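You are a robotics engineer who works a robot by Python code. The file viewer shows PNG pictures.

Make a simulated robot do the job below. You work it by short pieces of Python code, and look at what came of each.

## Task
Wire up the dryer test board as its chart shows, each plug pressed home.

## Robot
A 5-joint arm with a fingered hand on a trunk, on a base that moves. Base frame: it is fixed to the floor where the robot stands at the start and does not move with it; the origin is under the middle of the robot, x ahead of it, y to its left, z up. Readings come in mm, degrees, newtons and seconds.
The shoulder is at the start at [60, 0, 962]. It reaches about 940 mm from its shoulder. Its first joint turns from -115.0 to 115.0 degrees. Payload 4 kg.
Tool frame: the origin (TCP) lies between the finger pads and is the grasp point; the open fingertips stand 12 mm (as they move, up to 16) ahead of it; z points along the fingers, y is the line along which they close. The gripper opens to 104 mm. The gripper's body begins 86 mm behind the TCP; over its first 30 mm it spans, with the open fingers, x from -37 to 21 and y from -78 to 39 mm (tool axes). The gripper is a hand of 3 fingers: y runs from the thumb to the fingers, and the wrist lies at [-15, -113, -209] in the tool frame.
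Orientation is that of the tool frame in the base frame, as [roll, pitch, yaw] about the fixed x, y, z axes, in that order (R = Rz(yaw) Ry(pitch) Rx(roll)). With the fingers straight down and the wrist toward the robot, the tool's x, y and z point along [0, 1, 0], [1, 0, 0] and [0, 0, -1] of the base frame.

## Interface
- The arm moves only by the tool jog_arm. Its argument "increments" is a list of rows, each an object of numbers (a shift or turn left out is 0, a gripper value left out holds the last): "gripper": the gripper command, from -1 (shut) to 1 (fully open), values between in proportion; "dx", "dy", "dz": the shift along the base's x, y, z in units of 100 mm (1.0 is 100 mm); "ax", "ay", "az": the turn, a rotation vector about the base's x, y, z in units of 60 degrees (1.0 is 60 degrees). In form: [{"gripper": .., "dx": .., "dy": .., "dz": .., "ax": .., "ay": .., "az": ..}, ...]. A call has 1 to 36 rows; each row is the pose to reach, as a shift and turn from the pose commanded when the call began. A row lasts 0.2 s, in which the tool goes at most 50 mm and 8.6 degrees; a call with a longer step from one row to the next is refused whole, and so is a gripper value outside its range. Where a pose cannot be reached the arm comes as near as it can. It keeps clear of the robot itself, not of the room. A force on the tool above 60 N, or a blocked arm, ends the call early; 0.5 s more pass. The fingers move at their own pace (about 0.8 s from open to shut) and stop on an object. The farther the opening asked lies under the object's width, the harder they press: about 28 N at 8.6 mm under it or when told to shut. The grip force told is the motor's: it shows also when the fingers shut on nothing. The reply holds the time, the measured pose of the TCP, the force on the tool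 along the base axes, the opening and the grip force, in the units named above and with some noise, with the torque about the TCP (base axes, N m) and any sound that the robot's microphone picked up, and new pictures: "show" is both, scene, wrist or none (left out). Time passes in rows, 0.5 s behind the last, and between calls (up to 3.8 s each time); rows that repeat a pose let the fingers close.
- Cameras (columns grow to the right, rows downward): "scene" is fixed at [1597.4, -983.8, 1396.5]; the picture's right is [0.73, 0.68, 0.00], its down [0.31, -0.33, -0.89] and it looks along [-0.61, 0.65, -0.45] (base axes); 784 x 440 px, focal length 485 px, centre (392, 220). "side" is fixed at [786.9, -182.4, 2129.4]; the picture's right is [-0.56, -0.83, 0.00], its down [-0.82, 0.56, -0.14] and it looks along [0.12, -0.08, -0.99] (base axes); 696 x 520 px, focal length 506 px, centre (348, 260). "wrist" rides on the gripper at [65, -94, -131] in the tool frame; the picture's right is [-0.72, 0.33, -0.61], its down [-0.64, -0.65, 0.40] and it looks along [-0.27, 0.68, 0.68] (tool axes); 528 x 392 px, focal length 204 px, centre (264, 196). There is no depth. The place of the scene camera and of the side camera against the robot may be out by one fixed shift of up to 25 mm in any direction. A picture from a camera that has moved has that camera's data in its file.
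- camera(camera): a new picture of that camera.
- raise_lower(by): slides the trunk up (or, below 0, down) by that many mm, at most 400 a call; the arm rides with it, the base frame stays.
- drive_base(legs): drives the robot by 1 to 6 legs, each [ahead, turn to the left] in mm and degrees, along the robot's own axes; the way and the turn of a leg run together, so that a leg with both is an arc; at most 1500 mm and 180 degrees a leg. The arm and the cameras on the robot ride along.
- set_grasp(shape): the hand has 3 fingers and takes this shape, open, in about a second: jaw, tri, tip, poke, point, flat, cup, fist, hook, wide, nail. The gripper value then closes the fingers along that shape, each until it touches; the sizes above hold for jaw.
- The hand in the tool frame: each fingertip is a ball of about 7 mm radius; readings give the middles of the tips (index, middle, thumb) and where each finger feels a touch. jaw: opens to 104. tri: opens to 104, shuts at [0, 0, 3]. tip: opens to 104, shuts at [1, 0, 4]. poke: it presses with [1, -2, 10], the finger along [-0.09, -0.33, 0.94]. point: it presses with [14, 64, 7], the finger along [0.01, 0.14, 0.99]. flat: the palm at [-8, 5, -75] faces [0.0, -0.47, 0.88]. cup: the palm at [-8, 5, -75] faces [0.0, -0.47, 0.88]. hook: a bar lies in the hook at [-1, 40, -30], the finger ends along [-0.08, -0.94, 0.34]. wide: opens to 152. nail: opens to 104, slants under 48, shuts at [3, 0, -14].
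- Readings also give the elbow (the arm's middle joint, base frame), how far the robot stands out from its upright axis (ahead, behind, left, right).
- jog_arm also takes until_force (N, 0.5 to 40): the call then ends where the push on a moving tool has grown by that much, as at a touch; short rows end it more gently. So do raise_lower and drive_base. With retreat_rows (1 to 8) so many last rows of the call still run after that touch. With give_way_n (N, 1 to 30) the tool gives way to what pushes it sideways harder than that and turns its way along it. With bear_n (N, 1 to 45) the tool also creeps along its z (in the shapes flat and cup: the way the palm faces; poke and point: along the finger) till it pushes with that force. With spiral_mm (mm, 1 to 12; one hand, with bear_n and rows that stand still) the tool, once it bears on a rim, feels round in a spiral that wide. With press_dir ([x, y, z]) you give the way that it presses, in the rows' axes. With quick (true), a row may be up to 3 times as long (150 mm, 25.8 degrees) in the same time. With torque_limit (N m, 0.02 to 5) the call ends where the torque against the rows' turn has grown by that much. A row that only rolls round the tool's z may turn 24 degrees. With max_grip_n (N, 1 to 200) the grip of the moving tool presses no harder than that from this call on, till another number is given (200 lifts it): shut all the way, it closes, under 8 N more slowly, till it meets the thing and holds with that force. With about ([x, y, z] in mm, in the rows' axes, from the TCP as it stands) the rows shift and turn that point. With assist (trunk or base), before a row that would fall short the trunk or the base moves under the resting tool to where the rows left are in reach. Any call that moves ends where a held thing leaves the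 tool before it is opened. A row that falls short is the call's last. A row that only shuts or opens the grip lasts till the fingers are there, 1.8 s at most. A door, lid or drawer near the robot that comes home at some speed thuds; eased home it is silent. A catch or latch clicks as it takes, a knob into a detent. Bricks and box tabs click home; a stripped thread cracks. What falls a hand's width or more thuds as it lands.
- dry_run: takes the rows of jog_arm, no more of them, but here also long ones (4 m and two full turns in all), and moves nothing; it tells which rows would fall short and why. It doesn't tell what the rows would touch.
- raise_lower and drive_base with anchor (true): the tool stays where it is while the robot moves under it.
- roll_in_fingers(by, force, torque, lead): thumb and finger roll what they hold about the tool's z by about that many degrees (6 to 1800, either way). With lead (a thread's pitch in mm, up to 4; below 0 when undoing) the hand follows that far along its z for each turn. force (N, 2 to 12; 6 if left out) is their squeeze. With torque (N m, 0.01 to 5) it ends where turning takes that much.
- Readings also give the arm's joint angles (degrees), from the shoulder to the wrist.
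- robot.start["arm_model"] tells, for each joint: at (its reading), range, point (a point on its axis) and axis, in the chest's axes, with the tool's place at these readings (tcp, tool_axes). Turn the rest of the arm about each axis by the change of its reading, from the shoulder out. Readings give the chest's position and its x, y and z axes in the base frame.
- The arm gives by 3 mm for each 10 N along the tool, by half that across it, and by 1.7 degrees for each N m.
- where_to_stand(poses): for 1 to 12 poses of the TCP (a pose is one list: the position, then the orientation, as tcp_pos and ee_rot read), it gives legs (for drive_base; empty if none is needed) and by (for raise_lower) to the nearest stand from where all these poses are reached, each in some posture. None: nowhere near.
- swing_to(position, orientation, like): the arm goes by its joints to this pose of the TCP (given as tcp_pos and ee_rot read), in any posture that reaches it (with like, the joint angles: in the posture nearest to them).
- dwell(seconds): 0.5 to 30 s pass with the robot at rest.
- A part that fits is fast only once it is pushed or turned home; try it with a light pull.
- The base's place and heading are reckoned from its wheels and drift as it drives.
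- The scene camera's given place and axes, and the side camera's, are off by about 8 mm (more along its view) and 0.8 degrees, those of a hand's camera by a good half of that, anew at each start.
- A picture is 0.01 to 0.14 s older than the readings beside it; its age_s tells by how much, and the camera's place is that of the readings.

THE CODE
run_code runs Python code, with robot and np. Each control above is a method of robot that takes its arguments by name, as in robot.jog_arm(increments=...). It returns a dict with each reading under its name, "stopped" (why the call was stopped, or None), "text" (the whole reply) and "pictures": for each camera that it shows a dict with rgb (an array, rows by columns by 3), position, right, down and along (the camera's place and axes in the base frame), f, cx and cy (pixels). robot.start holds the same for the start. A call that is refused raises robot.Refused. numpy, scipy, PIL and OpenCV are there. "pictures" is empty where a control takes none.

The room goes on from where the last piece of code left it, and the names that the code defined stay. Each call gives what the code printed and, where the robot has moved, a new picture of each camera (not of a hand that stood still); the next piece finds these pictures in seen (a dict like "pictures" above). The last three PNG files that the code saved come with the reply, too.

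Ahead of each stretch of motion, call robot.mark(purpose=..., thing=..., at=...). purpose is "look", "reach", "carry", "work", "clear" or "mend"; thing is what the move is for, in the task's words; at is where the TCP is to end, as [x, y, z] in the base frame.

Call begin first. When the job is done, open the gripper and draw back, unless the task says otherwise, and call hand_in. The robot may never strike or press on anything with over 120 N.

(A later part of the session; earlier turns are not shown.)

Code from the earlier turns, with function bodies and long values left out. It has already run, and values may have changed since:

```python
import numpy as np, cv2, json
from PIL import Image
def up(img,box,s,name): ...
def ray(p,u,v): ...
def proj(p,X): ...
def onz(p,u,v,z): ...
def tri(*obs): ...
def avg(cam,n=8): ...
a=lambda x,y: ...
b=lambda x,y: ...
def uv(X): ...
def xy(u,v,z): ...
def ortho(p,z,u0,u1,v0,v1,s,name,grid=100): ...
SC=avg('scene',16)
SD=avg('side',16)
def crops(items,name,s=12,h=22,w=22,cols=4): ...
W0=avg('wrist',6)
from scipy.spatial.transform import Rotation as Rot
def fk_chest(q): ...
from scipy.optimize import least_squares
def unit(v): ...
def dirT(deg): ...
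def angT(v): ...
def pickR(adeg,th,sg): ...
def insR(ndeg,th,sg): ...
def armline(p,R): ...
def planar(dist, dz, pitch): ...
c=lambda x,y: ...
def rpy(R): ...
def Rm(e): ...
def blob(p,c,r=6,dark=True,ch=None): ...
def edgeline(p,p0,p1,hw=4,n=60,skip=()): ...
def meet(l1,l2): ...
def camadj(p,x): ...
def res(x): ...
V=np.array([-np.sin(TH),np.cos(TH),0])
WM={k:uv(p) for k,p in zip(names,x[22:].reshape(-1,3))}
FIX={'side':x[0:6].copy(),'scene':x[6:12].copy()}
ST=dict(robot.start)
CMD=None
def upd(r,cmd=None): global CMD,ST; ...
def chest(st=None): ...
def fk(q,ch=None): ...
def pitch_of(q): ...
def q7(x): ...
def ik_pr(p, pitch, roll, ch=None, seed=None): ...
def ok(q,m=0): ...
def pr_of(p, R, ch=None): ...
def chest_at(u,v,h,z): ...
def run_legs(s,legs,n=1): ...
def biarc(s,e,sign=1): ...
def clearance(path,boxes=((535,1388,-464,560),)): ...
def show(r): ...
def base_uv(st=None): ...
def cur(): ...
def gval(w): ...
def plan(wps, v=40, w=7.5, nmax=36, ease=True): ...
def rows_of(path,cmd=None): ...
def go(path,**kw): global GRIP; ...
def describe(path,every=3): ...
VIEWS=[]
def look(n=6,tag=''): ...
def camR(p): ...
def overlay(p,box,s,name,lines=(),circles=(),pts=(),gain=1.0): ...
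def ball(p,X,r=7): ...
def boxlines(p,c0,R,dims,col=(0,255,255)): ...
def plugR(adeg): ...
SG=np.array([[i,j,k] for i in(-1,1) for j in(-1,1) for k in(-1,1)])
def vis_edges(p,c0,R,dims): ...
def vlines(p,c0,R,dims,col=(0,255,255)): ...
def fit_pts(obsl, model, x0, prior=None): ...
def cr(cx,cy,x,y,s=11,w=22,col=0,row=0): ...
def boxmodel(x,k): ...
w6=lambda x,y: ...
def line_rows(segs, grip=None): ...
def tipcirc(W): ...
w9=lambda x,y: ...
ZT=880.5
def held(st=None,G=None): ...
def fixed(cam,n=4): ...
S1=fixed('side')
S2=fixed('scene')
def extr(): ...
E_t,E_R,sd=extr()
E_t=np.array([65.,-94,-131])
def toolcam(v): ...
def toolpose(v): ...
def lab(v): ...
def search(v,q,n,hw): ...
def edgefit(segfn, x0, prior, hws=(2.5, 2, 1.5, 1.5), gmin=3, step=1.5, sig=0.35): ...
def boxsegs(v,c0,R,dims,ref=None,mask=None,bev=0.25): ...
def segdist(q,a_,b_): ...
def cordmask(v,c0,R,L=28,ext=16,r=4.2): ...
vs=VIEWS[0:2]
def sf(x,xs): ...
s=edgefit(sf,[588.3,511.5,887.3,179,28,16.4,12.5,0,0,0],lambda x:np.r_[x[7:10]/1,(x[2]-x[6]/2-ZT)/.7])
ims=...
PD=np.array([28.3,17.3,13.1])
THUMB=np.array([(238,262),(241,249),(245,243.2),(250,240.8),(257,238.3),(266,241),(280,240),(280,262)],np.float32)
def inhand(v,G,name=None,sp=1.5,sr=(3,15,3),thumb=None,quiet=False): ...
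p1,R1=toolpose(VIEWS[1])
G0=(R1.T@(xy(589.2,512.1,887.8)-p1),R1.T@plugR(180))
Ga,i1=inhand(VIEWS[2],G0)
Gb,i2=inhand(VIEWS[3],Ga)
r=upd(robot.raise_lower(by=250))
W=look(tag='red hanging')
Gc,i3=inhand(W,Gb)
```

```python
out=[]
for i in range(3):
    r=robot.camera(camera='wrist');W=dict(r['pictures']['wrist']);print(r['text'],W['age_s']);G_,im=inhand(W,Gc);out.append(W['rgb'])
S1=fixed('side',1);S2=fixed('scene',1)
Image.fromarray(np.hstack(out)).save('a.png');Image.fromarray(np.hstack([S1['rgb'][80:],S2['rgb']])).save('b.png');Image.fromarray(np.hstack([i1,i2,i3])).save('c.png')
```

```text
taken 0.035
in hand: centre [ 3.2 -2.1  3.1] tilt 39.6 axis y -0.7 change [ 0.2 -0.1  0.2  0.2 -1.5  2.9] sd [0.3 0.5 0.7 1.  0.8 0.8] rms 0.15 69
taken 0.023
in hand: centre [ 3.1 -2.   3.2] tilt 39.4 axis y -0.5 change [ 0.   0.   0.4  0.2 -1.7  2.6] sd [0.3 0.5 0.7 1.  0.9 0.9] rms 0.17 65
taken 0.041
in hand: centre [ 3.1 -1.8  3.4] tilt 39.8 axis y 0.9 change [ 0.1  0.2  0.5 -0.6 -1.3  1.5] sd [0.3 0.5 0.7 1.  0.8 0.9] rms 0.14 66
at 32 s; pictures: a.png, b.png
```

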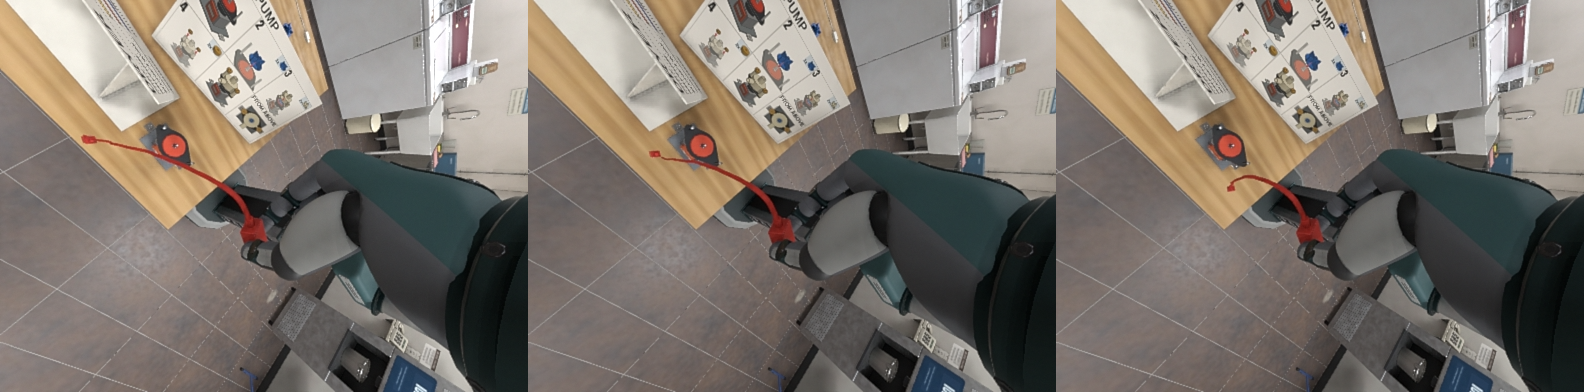

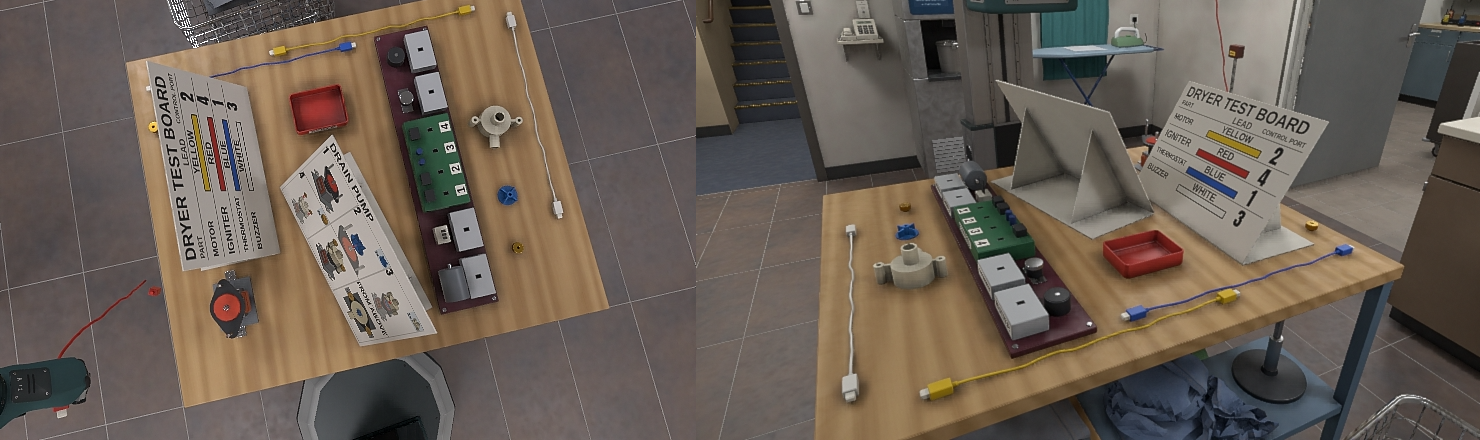

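```python
p,pi,ro=cur();b0=base_uv();sh=chest()[0]+chest()[1]@np.array([60,0,0.])
tgt=sh+560*dirT(b0[2]+12);tgt[2]=1760
path=plan([(p+xy(0,0,150),85,135),(p+xy(10,-15,290),40,160),(tgt,-15,168)],v=26,w=5.5)
describe(path,4)
dr=robot.dry_run(increments=rows_of(path[:36]));print(dr['text'])
if 'every row' in dr['text']:
    r=go(path);W=look(2,'red carry');Gc,i3=inhand(W,G_,'b.png')
ortho(VIEWS[4],0,-1500,2500,-2500,1500,0.28,'a.png',500);
```

```text
28 rows; all in range: True
[ 699.6  510.9 1439.9] wrist [ 756.4  525.7 1671.1] cam [ 805.7  550.6 1571.8] q [-32.1  42.8  55.9 101.7 119. ] g -1.00
[ 699.6  510.9 1540.7] wrist [ 693.4  483.6 1777.6] cam [ 771.   511.1 1699.2] q [-32.7  26.2  65.8  91.  130.1] g -1.00
[ 700.3  509.9 1619.5] wrist [ 630.6  439.3 1836.4] cam [ 728.8  464.3 1784.8] q [-33.3  12.3  75.9  76.3 141.7] g -1.00
[ 704.1  504.2 1682.6] wrist [ 580.5  398.7 1857.2] cam [ 690.   414.9 1831.1] q [-33.4   1.3  85.9  59.1 153.3] g -1.00
[ 711.4  492.9 1721.8] wrist [ 544.3  362.2 1830.8] cam [ 657.8  369.6 1831.9] q [-32.5  -7.8  99.8  34.5 160.8] g -1.00
[ 736.8  447.2 1744.2] wrist [ 537.   320.6 1774.4] cam [ 646.7  310.5 1802.5] q [-27.4 -12.9 113.6   5.7 165. ] g -1.00
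[ 777.3  373.  1757.5] wrist [ 563.1  280.6 1707.6] cam [ 658.3  246.3 1759.5] q [-18.8 -10.3 122.2 -24.9 167.5] g -1.00
[ 805.8  320.6 1760. ] wrist [ 597.7  256.7 1662.6] cam [ 677.2  208.2 1727.8] q [-12.8  -3.7 123.3 -44.6 168. ] g -1.00
every row is in reach
fingertips at the last pose, as now bent (base frame): [[878.0, 4.0, 1757.0], [828.0, 11.0, 1716.0], [857.0, 10.0, 1771.0]]
stopped: None | t 42.2 | tcp(uv) [ 803.8  321.7 1762.9] rot [-37.4, -11.7, -95.4] F [-0.3, 0.0, 0.4] M [-0.02, 0.0, 0.01] w 14.6 f 28.0
   q [-12.9, -3.7, 0.0, 123.3, 0.0, -45.0, 167.9] base [214.3 138.4   6.2] chest z 1464.5 tips [[1.3, 13.5, 2.9], [-7.8, -4.1, -59.5], [-1.4, -12.7, 2.2]] {'touch': [[-0.2, 8.5, 2.6], None, [-0.6, -8.4, 2.2]], "joints allow a turn about the tool's z of": [0.0, 0.0]}
   cmd-meas [ 2.  -1.2 -2.9] [ 0.   0.3 -0.1]
in hand: centre [ 1.  -1.8  4.2] tilt 37.1 axis y 1.1 change [-2.2  0.   0.8  3.6 -2.8 -3.1] sd [0.3 0.5 0.7 1.  0.8 0.9] rms 0.21 72
at 42 s; pictures: scene, wrist, side, b.png, a.png
```

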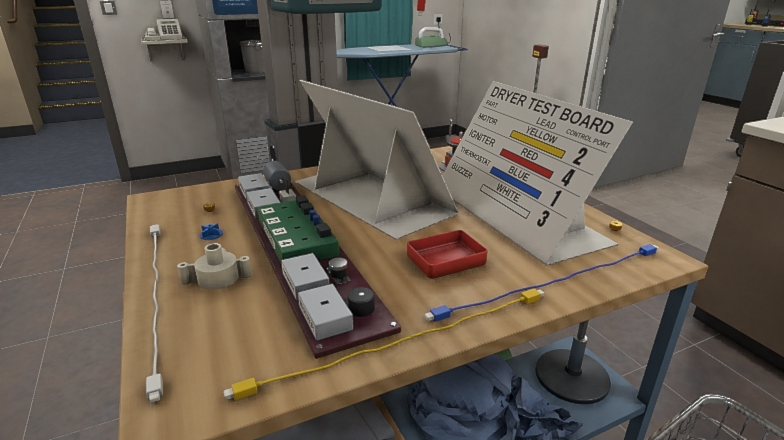

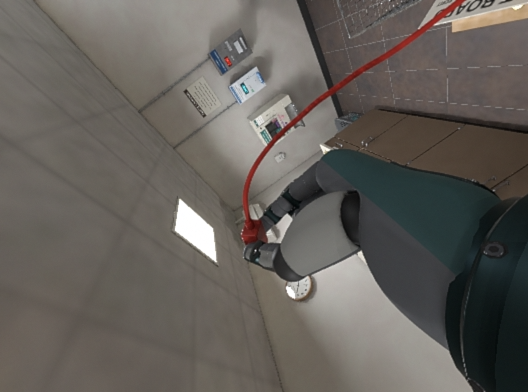

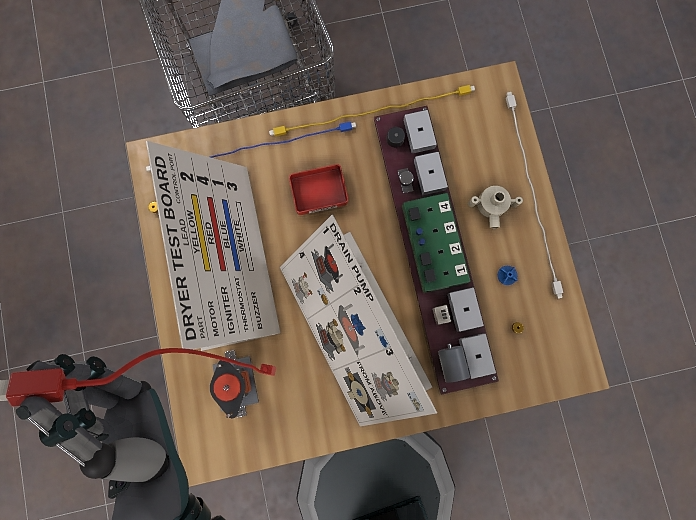

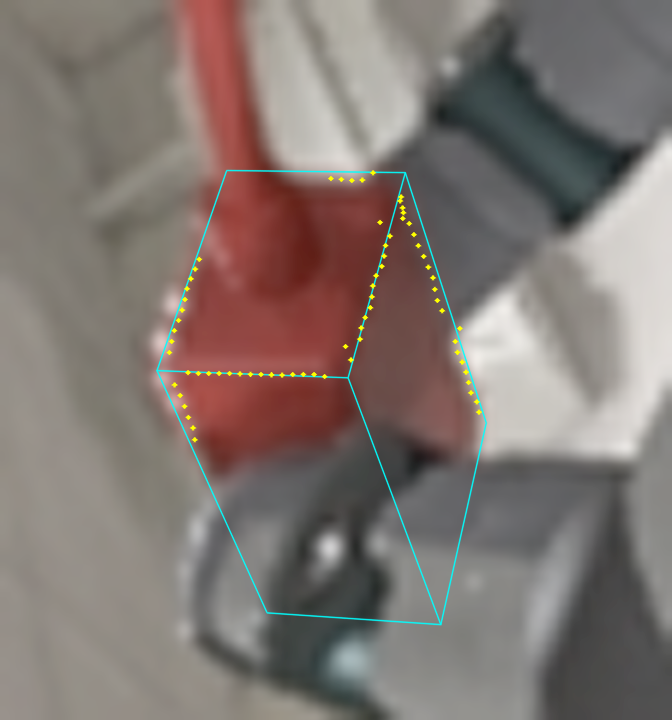

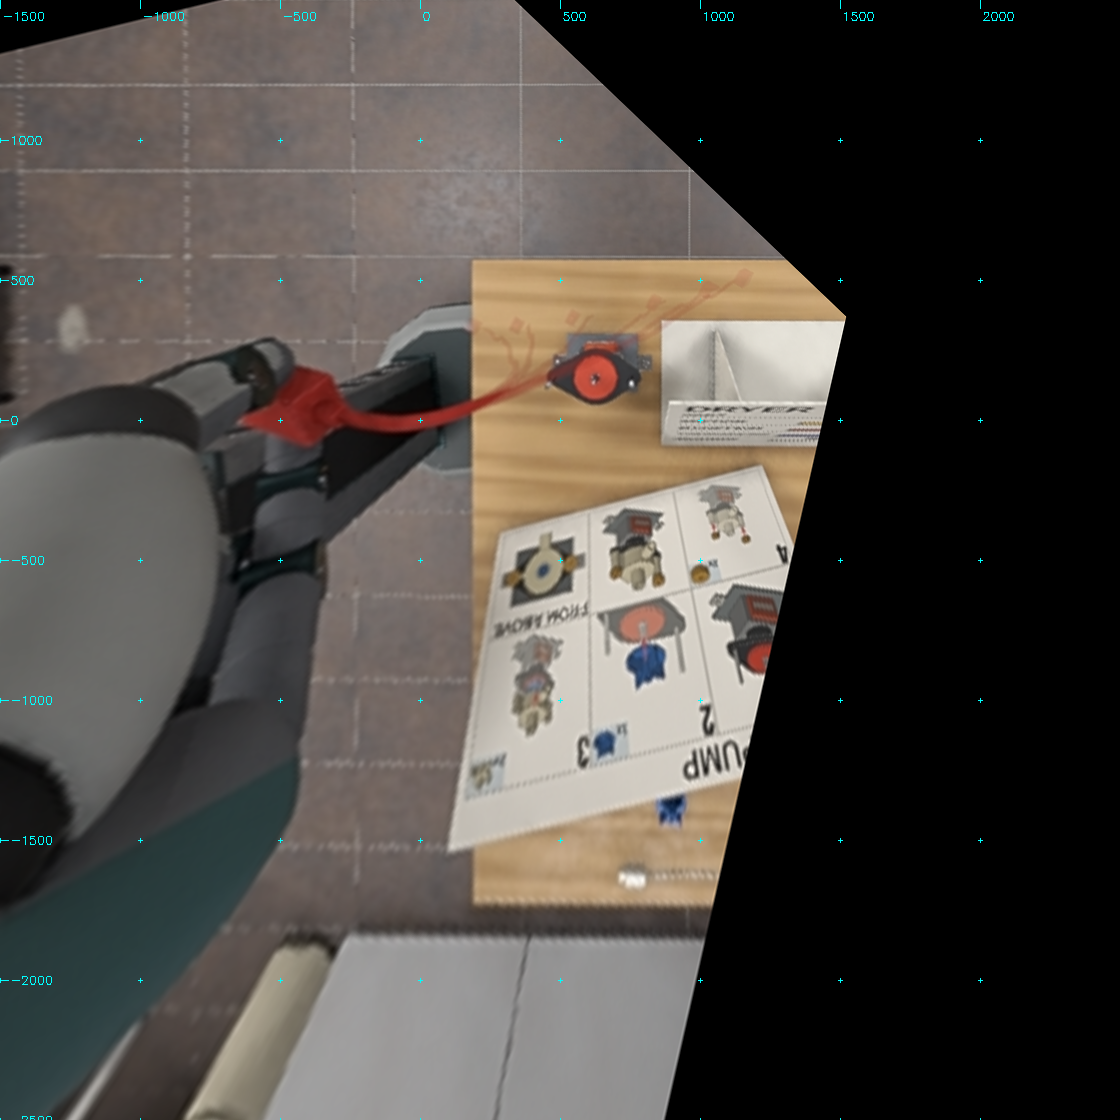

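```python
S_close=fixed('side',1);st_close=ST
legs=[[-140,-25],[0,-69],[720,0],[740,88],[560,0]]
pp=run_legs(base_uv(),legs,12);print(pp[11::12],clearance(pp))
r=upd(robot.drive_base(legs=legs));show(r)
W=look(2,'red driven');Gc,i3=inhand(W,Gc,'b.png')
overlay(S_close,(0,330,150,480),7,'a.png',vlines(S_close,*held(st_close,Gc),PD),gain=1.3);
```

```text
[[   76.2   153.5   -18.8]
 [   76.2   153.5   -87.8]
 [  104.4  -565.9   -87.8]
 [  587.9 -1028.9     0.2]
 [ 1147.9 -1026.5     0.2]] 42.37693826111092
stopped: None | t 76.8 | tcp(uv) [1675.2 -978.  1763. ] rot [-37.5, -11.5, -103.7] F [-0.4, 0.0, 0.1] M [0.02, -0.01, -0.02] w 15.2 f 27.9
   q [-12.9, -3.8, 0.0, 123.2, 0.0, -44.6, 168.1] base [ 1063.9 -1072.8    -2.2] chest z 1464.7 tips [[0.0, 12.0, 2.6], [-7.8, -4.1, -59.5], [-0.3, -12.9, 2.1]] {'touch': [[0.8, 9.5, 3.2], None, [0.1, -7.7, 2.5]], 'cut short': 'leg 4'}
in hand: centre [ 2.6 -1.9  3.6] tilt 45.7 axis y -0.0 change [ 1.6 -0.1 -0.6 -1.8  8.6  3. ] sd [0.3 0.5 0.6 1.  0.8 0.7] rms 0.16 76
at 77 s; pictures: scene, wrist, side, b.png, a.png
```

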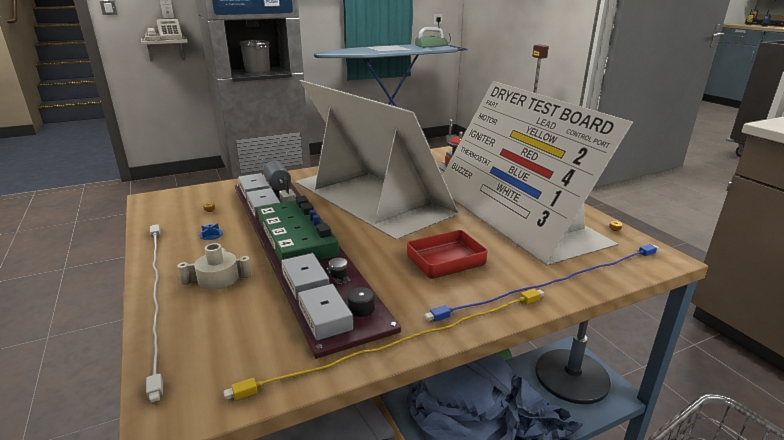

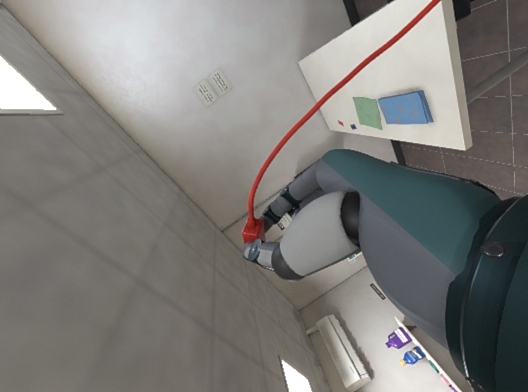

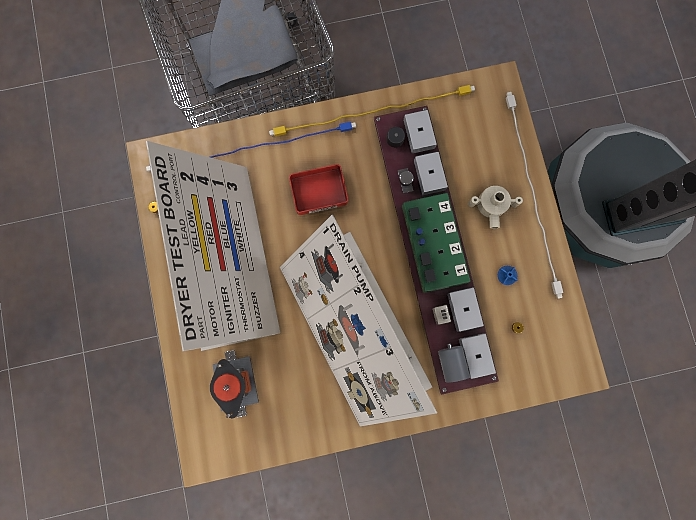

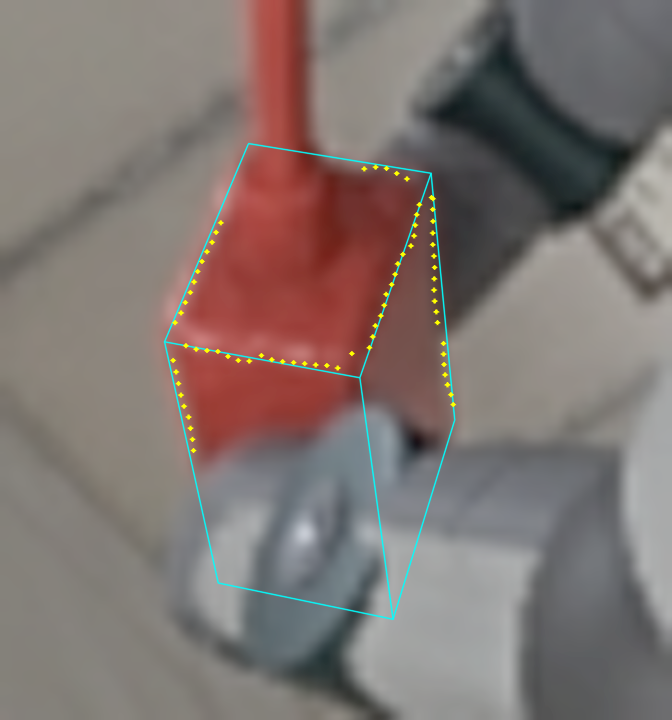

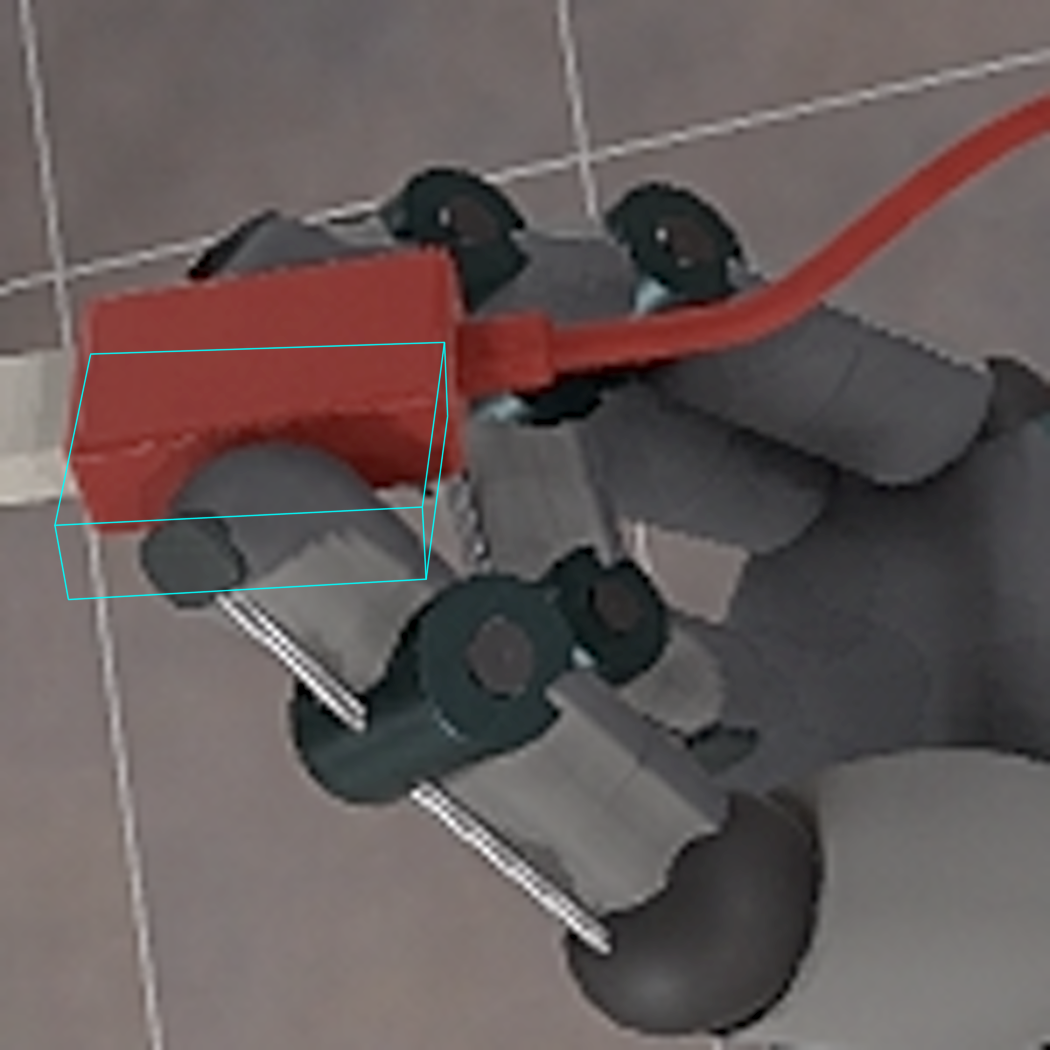

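```python
print(ST['text'])
S1=camadj(seen['side'],FIX['side']+np.r_[0,0,7.5,0,0,0])
FIX['side'][2]+=7.5;FIX['scene'][2]+=7.5
for k in WM: WM[k][2]+=7.5
c0,A=chest();c0=c0*[1,1,0]
def ring(c0,A,rad,z): return np.array([c0+A@np.array([rad*np.cos(t),rad*np.sin(t),z]) for t in np.radians(np.arange(15,376,30))])
L=[]
for rad,z,col in ((290,120,(0,255,255)),(230,260,(255,255,0))):
    q=proj(S1,ring(c0,A,rad,z));L+=[(q[i],q[i+1],col) for i in range(12)]
overlay(S1,(530,100,696,290),6,'a.png',L,gain=1.4)
for z in (750,900): print([uv(onz(W,*q,z))[:2] for q in [(298,63),(328,128),(471,148),(450,0)]])
```

```text
time: 76.8
tcp_pos: [1205.5, -1519.7, 1763.0]
ee_rot: [-37.5, -11.5, -103.7]
wrist_force: [-0.4, 0.0, 0.1]
moment: [0.02, -0.01, -0.02]
grip_width: 15.2
finger_force: 27.9
shape: tip
fingertips: [[0.0, 12.0, 2.6], [-7.8, -4.1, -59.5], [-0.3, -12.9, 2.1]]
touch: [[0.8, 9.5, 3.2], -, [0.1, -7.7, 2.5]]
joint angles: [-12.9, -3.8, 0.0, 123.2, 0.0, -44.6, 168.1]
elbow: [672.3, -1411.3, 1805.4]
trunk travel left (down, up): [-978.0, 12.0]
robot x, y, heading: [605.8, -1389.2, -23.3]
stands out: [630.0, 286.0, 326.0, 326.0]
chest position: [601.6, -1386.0, 1464.7]
chest axes: [[0.9169, -0.3991, 0.001], [0.3991, 0.9169, -0.0001], [-0.0008, 0.0005, 1.0]]
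cut short: leg 4
[array([ 3988.4, -1015.5]), array([4029.5, -203.8]), array([2414.2, -202.7]), array([2403. , -904.6])]
[array([ 3612.3, -1024.2]), array([3647. , -336.9]), array([2279.3, -336. ]), array([2269.8, -930.3])]
at 77 s; pictures: a.png
```

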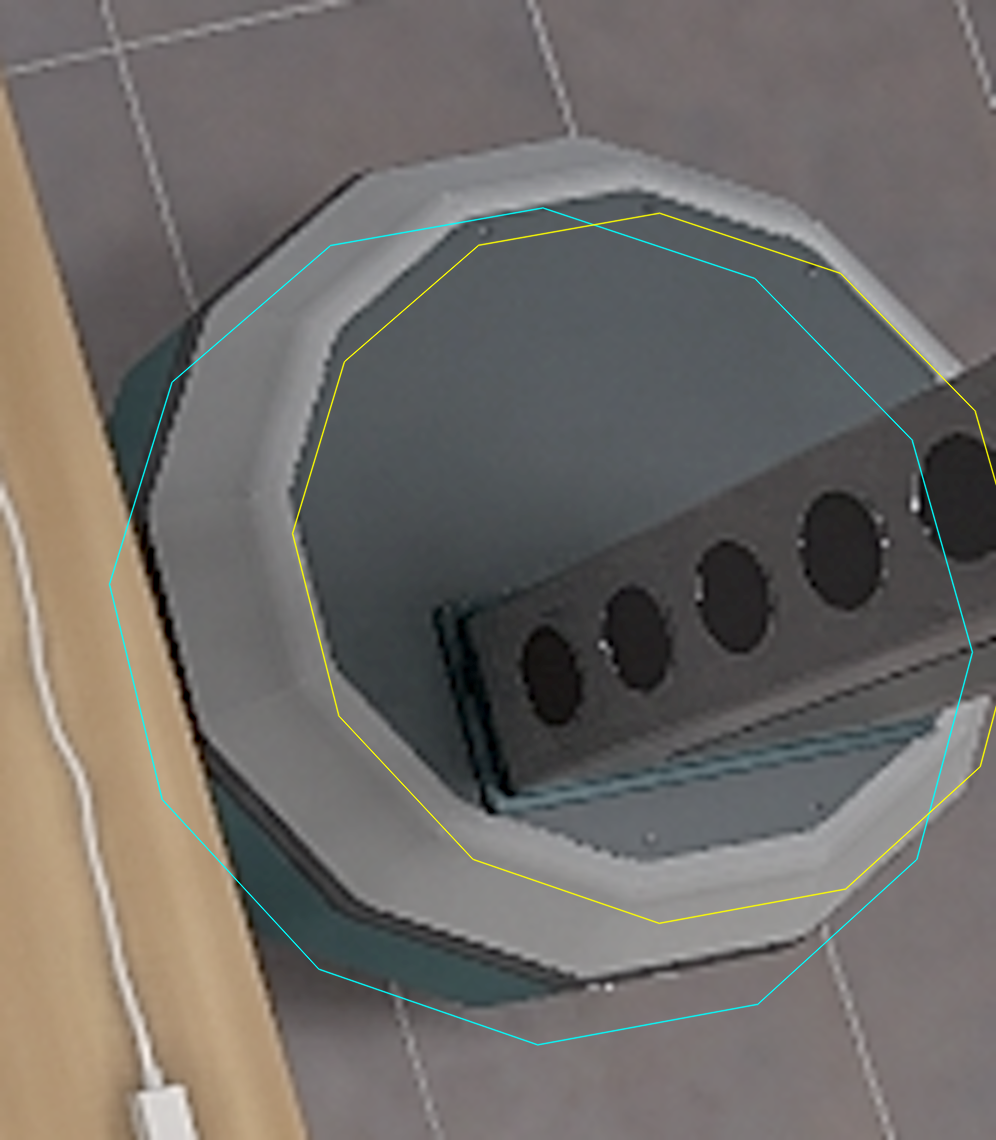

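```python
SDa=camadj(SD,FIX['side']);SCa=camadj(SC,FIX['scene'])
v0=[(15,(512,402)),(-15,(650,306)),(-45,(806,296)),(-75,(965,370))]
s=least_squares(lambda x:np.concatenate([proj(SDa,[x[0]*np.cos(np.radians(t))-.8,x[0]*np.sin(np.radians(t))+.7,x[1]])-np.array([280+q[0]/5,430+q[1]/5]) for t,q in v0]),[218,260]);PLATE=s.x;print('plate',PLATE,s.cost)
def basefit(vs,x0):
    f=lambda x:np.concatenate([proj(SDa,xy(x[0],x[1],PLATE[1])+PLATE[0]*dirT(x[2]+t))-np.array(q) for t,q in vs])
    s=least_squares(f,x0);return s.x,s.cost
v1=[(t,(530+x/6,100+y/6)) for t,(x,y) in [(15,(455,224)),(-15,(638,188)),(-45,(802,243)),(45,(338,330)),(75,(291,493)),(105,(335,668)),(135,(480,808)),(165,(652,861)),(195,(815,831))]]
bt,cst=basefit(v1,base_uv());print('true',bt,cst,'odo',base_uv())
# world (table) <-> odometry frame
OD=[np.eye(3),np.zeros(3)]
def set_od(bt,bo):
    R=Rot.from_rotvec([0,0,np.radians(bo[2]-bt[2])]).as_matrix();OD[0]=R;OD[1]=xy(bo[0],bo[1],0)-R@xy(bt[0],bt[1],0)
def O(u,v,z): return OD[0]@xy(u,v,z)+OD[1]
def Wd(X): return uv(OD[0].T@(np.asarray(X,float)-OD[1]))
def base_w(): c0,A=chest();return np.array([*Wd(c0)[:2],angT(OD[0].T@A[:,0])])
set_od(bt,base_uv())
def stand_ins(sock,th,sg,vsh,h,ndeg=None):
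    R=insR((180 if sg>0 else 0) if ndeg is None else ndeg,th,sg);w,d,el=armline(xy(sock[0],sock[1],940),R);D=(uv(w)[1]-vsh)/(d@V);sh=w-D*d
    return np.array([*uv(sh-60*dirT(h))[:2],h]),D
e,D=stand_ins(WM['ign'],45,1,-752,110);legs=biarc(base_w(),e);pp=run_legs(base_w(),legs,10);print(e,D,legs,clearance(pp))
if abs(bt[1]-base_uv()[1])<40 and clearance(pp)>25:
    r=upd(robot.drive_base(legs=legs));show(r);print(base_w())
    r=upd(robot.raise_lower(by=-235));show(r)
    W=look(1,'red stand');Gc,i3=inhand(W,Gc,'b.png')
```

```text
plate [221.6 257.7] 1.248255959609104
true [ 1093.4 -1071.2    -1.1] 7.54756238870258 odo [ 1063.9 -1072.8    -2.2]
[1411.8 -808.4  110. ] 644.9479955630035 [[244.8979375113892, 28.097282334497123], [244.8979375113892, 83.00047599139064]] 55.485094800548154
stopped: None | t 86.8 | tcp(uv) [1040.8 -292.9 1761.2] rot [-37.5, -11.5, 10.7] F [0.4, -0.9, -0.4] M [0.02, 0.0, -0.03] w 15.2 f 28.0
   q [-12.9, -3.8, 0.0, 123.3, 0.0, -44.7, 168.1] base [1380.9 -809.4  112.4] chest z 1464.8 tips [[0.0, 12.0, 2.6], [-7.8, -4.1, -59.5], [0.6, -12.8, 2.5]] {'touch': [[0.8, 9.8, 2.6], None, [1.3, -7.8, 2.2]], 'cut short': 'leg 2'}
[1405.1 -801.6  113.5]
stopped: None | t 90.4 | tcp(uv) [1041.1 -295.1 1527.1] rot [-37.5, -11.5, 10.7] F [0.1, 0.5, -0.7] M [-0.02, 0.01, 0.0] w 15.2 f 28.3
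   q [-12.9, -3.8, 0.0, 123.3, 0.0, -44.7, 168.1] base [1381.2 -810.1  112.4] chest z 1230.2 tips [[0.0, 12.0, 2.6], [-7.8, -4.1, -59.5], [0.6, -12.8, 2.5]] {'touch': [[1.1, 9.4, 2.8], None, [1.1, -7.8, 1.9]]}
in hand: centre [ 2.8 -2.   3.7] tilt 47.2 axis y -1.3 change [ 0.2 -0.   0.1  0.7  1.5  1.2] sd [0.3 0.6 0.6 1.3 0.8 1. ] rms 0.16 69
at 91 s; pictures: scene, wrist, side, b.png
```

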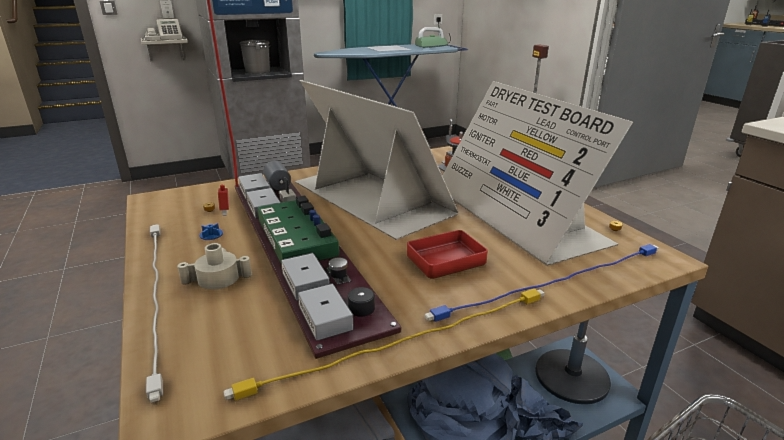

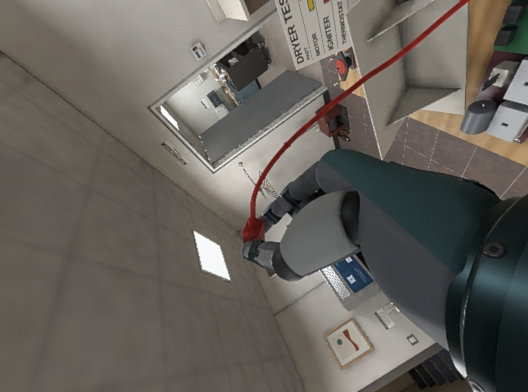

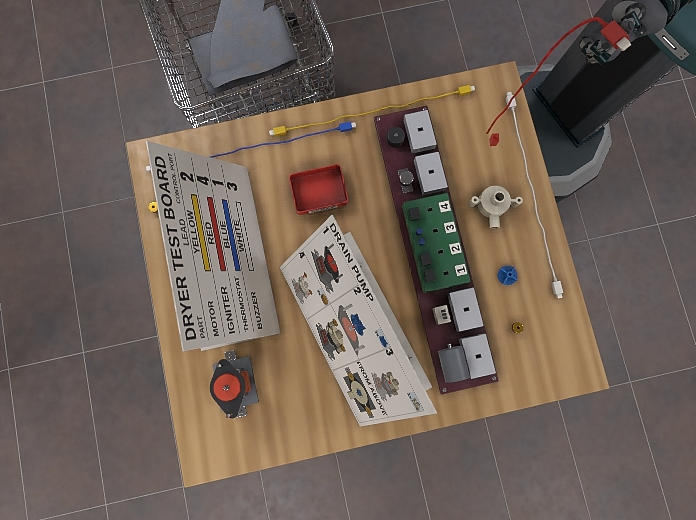

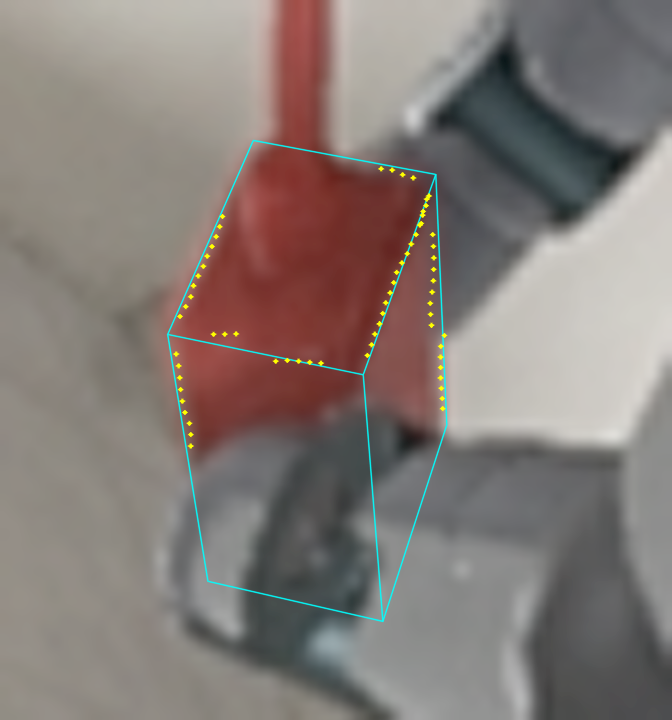

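```python
def colmask(rgb,col):
    h=cv2.cvtColor(rgb,cv2.COLOR_RGB2HSV).astype(int);H,S,Vv=h[...,0],h[...,1],h[...,2]
    return {'red':((H<7)|(H>172))&(S>130)&(Vv>50),'yellow':(H>20)&(H<32)&(S>150)&(Vv>80),'blue':(H>104)&(H<122)&(S>110)&(Vv>50)}[col].astype(np.uint8)
def findplug(rgb,col,box,k=4):
    m=colmask(rgb,col);mm=np.zeros_like(m);mm[box[1]:box[3],box[0]:box[2]]=m[box[1]:box[3],box[0]:box[2]]
    mm=cv2.morphologyEx(mm,cv2.MORPH_OPEN,np.ones((k,k),np.uint8));n,l,stt,cen=cv2.connectedComponentsWithStats(mm)
    if n<2: return None
    return cen[1+np.argmax(stt[1:,4])]+.5
for i in range(5):
    p1=robot.camera(camera='scene')['pictures']['scene'];p2=robot.camera(camera='side')['pictures']['side']
    q1=findplug(p1['rgb'],'red',(120,100,380,280));q2=findplug(p2['rgb'],'red',(440,90,560,260))
    X,e=tri((SCa,*q1),(SDa,*q2));print(q1,q2,uv(X),e,uv(onz(SDa,*q2,1050)))
print(Wd(ST['tcp_pos']))
```

```text
[228.9 201.2] [479.  133.3] [1149.8 -264.9 1076.1] [12.4, 12.4] [1160.  -261.3 1050. ]
[265.2 199.1] [462. 132.] [1160.8 -221.2 1077.2] [4.3, 4.3] [1171.  -225.6 1050. ]
[265.9 195.1] [473.5 142.8] [1134.6 -227.  1076.4] [7.9, 7.9] [1141.5 -244.  1050. ]
[232.1 195.2] [498.5 150. ] [1107.4 -274.9 1074.9] [8.5, 8.5] [1113.6 -293.3 1050. ]
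[212.6 196. ] [500.4 142.2] [1120.6 -293.5 1079.7] [3.0, 3.0] [1130.1 -302.  1050. ]
[1055.2 -294.  1527.1]
at 96 s; pictures: none, as the robot has not moved
```

```python
path=plan([(O(860,-335,1490),8,115),(O(680,-368,1365),30,62)],v=24,w=6.2)
describe(path,5)
r=go(path)
W=look(1,'red over landing');Gc,i3=inhand(W,Gc,'b.png')
for i in range(3):
    p1=robot.camera(camera='scene')['pictures']['scene'];p2=robot.camera(camera='side')['pictures']['side']
    q1=findplug(p1['rgb'],'red',(100,100,300,260),3);q2=findplug(p2['rgb'],'red',(500,300,640,440))
    if q1 is not None and q2 is not None: X,e=tri((SCa,*q1),(SDa,*q2));print(q1,q2,uv(X),e)
    else: print(q1,q2)
```

```text
21 rows; all in range: True
[1030.4 -297.3 1527. ] wrist [1155.5 -477.5 1433.3] cam [1176.1 -388.3 1500.7] q [-13.9  -3.8 122.6 -42.7 165.2] g -1.00
[ 927.6 -317.2 1512.7] wrist [1097.6 -478.6 1468.8] cam [1076.1 -400.3 1548.3] q [-21.    0.  112.4 -24.3 137.9] g -1.00
[ 831.8 -334.5 1485.5] wrist [1028.7 -468.6 1498.2] cam [ 962.2 -411.7 1570.8] q [-26.8   8.2  97.9  -6.5 111.2] g -1.00
[ 741.4 -349.7 1432.8] wrist [ 944.5 -452.4 1504.1] cam [ 843.9 -426.6 1550.3] q [-31.6  21.1  79.6   9.8  85.1] g -1.00
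[ 664.5 -361.7 1365. ] wrist [ 856.  -437.  1485.6] cam [ 743.1 -443.3 1496.8] q [-35.4  37.9  56.5  25.7  62. ] g -1.00
[ 664.5 -361.7 1365. ] wrist [ 856.  -437.  1485.6] cam [ 743.1 -443.3 1496.8] q [-35.4  37.9  56.5  25.7  62. ] g -1.00
stopped: None | t 104.5 | tcp(uv) [ 664.7 -361.  1364.6] rot [177.6, -49.8, 173.4] F [0.7, 0.3, -0.1] M [-0.02, 0.03, 0.02] w 14.5 f 27.8
   q [-35.3, 37.9, 0.0, 56.4, 0.0, 25.6, 61.9] base [1381.  -810.1  112.4] chest z 1230.2 tips [[0.0, 12.0, 2.6], [-7.8, -4.1, -59.5], [0.6, -12.8, 2.5]] {'touch': [[0.6, 9.7, 3.1], None, [0.9, -7.5, 2.2]], "joints allow a turn about the tool's z of": [0.0, 0.0]}
   cmd-meas [-0.2 -0.7  0.4] [-0.2  0.   0.1]
in hand: centre [ 3.9 -2.1  2. ] tilt 49.8 axis y 1.7 change [ 1.1 -0.1 -1.8 -2.8  2.6 -1.4] sd [0.3 0.5 0.6 1.2 0.7 0.8] rms 0.23 75
[183.  170.9] [556.1 337.7] [ 689.  -328.4  979.1] [4.2, 4.2]
[182.1 169.8] [549.1 341.6] [ 682.2 -321.6  976. ] [4.6, 4.6]
[194.1 168.2] [536.1 339. ] [ 694.3 -294.8  979.6] [5.6, 5.6]
at 106 s; pictures: scene, wrist, side, b.png
```

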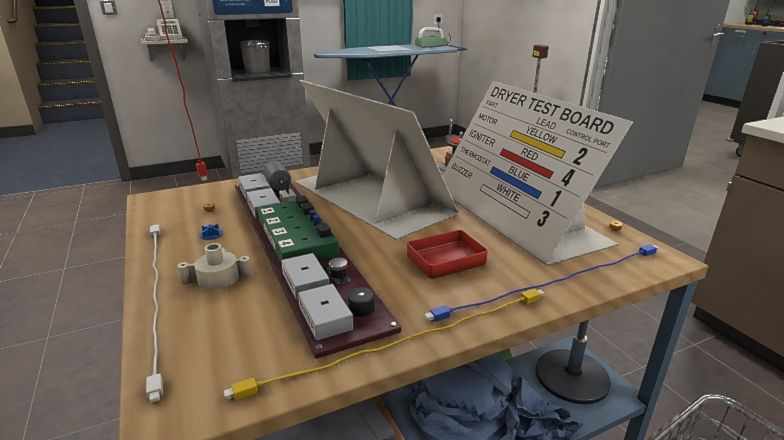

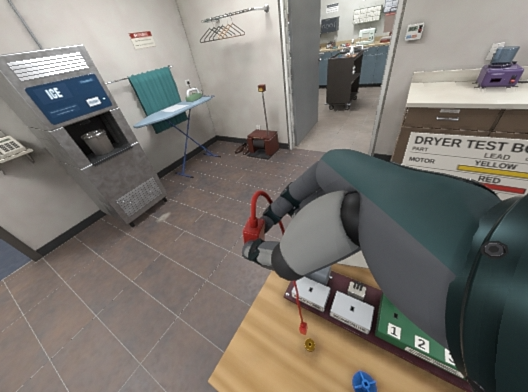

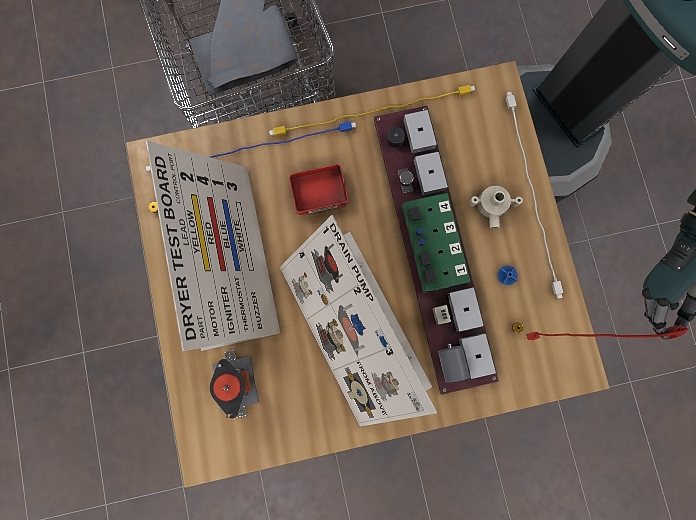

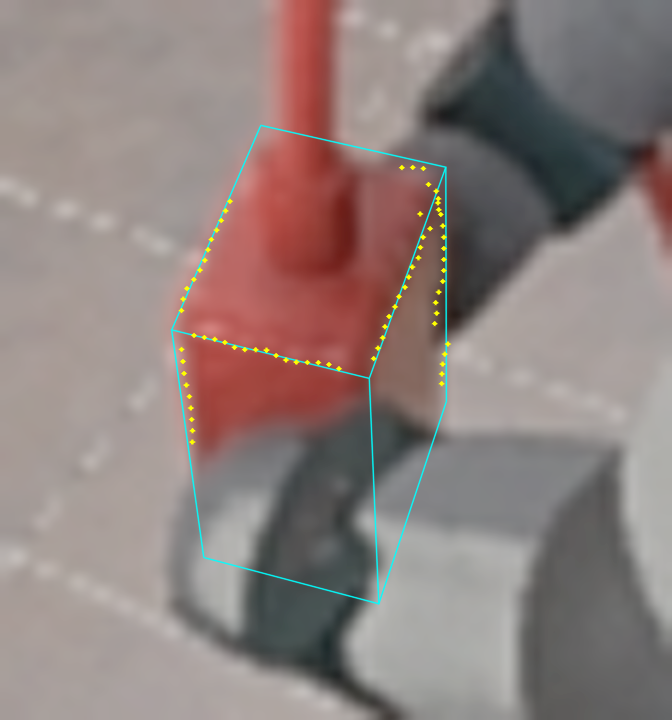

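```python
path=plan([(O(600,-432,1310),27,60)],v=19,w=6)
p0,R0=CMD;save=CMD;CMD=(path[-1][0],path[-1][1])
path+=plan([(O(612,-436,1280),27,60),(O(730,-428,1212),28,60),(O(835,-400,1120),30,60)],v=22,w=6);CMD=save
describe(path,4)
r=go(path)
W=look(1,'red landed');Gc,i3=inhand(W,Gc,'b.png')
S1=fixed('side',2);S2=fixed('scene',2)
i1=ortho(S1,887,500,950,-500,-100,1.6,None);i2=overlay(S2,(120,100,280,260),4,None)
Image.fromarray(np.hstack([i1,i2])).save('a.png')
```

```text
24 rows; all in range: True
[ 658.7 -366.1 1361.1] wrist [ 851.2 -440.  1480.9] cam [ 738.3 -447.5 1492.4] q [-35.9  38.4  56.3  25.1  61.9] g -1.00
[ 612.2 -401.8 1329.6] wrist [ 812.  -464.2 1444.1] cam [ 700.3 -480.7 1457.2] q [-39.7  43.8  53.   21.3  60.7] g -1.00
[ 586.2 -425.6 1300.1] wrist [ 789.9 -480.9 1411.1] cam [ 679.2 -502.6 1425.1] q [-42.   47.3  52.2  17.5  60. ] g -1.00
[ 644.9 -429.9 1245.5] wrist [ 846.5 -490.6 1357.7] cam [ 735.1 -509.2 1371.2] q [-40.4  38.1  77.    2.2  60. ] g -1.00
[ 718.8 -421.6 1208. ] wrist [ 915.3 -493.  1322.9] cam [ 802.9 -505.1 1335.2] q [-37.2  30.9  95.3  -8.1  60. ] g -1.00
[ 782.6 -408.  1155.8] wrist [ 972.1 -490.9 1274.6] cam [ 859.  -495.4 1285.2] q [-33.4  29.2 107.7 -17.8  60. ] g -1.00
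[ 818.8 -396.7 1120. ] wrist [1002.9 -487.2 1241.7] cam [ 889.6 -486.5 1251. ] q [-30.7  30.3 113.1 -23.4  60. ] g -1.00
stopped: None | t 115.3 | tcp(uv) [ 819.3 -398.2 1117.7] rot [176.3, -48.3, 170.6] F [0.2, -0.2, -0.5] M [0.03, -0.01, -0.01] w 14.4 f 28.4
   q [-30.6, 30.4, 0.0, 113.1, 0.0, -23.2, 59.9] base [1381.  -810.2  112.4] chest z 1230.2 tips [[0.0, 12.0, 2.6], [-7.8, -4.1, -59.5], [0.2, -11.6, 1.6]] {'touch': [[0.9, 10.1, 2.4], None, [-0.1, -8.0, 2.1]], "joints allow a turn about the tool's z of": [0.0, 0.0]}
   cmd-meas [-0.5  1.5  2.3] [0.1 0.3 0.2]
in hand: centre [ 4.2 -2.1  1.8] tilt 49.3 axis y 1.9 change [ 0.3 -0.  -0.2  0.8 -0.5 -1.3] sd [0.4 0.5 0.7 1.3 0.9 0.9] rms 0.25 76
at 115 s; pictures: scene, wrist, side, b.png, a.png
```

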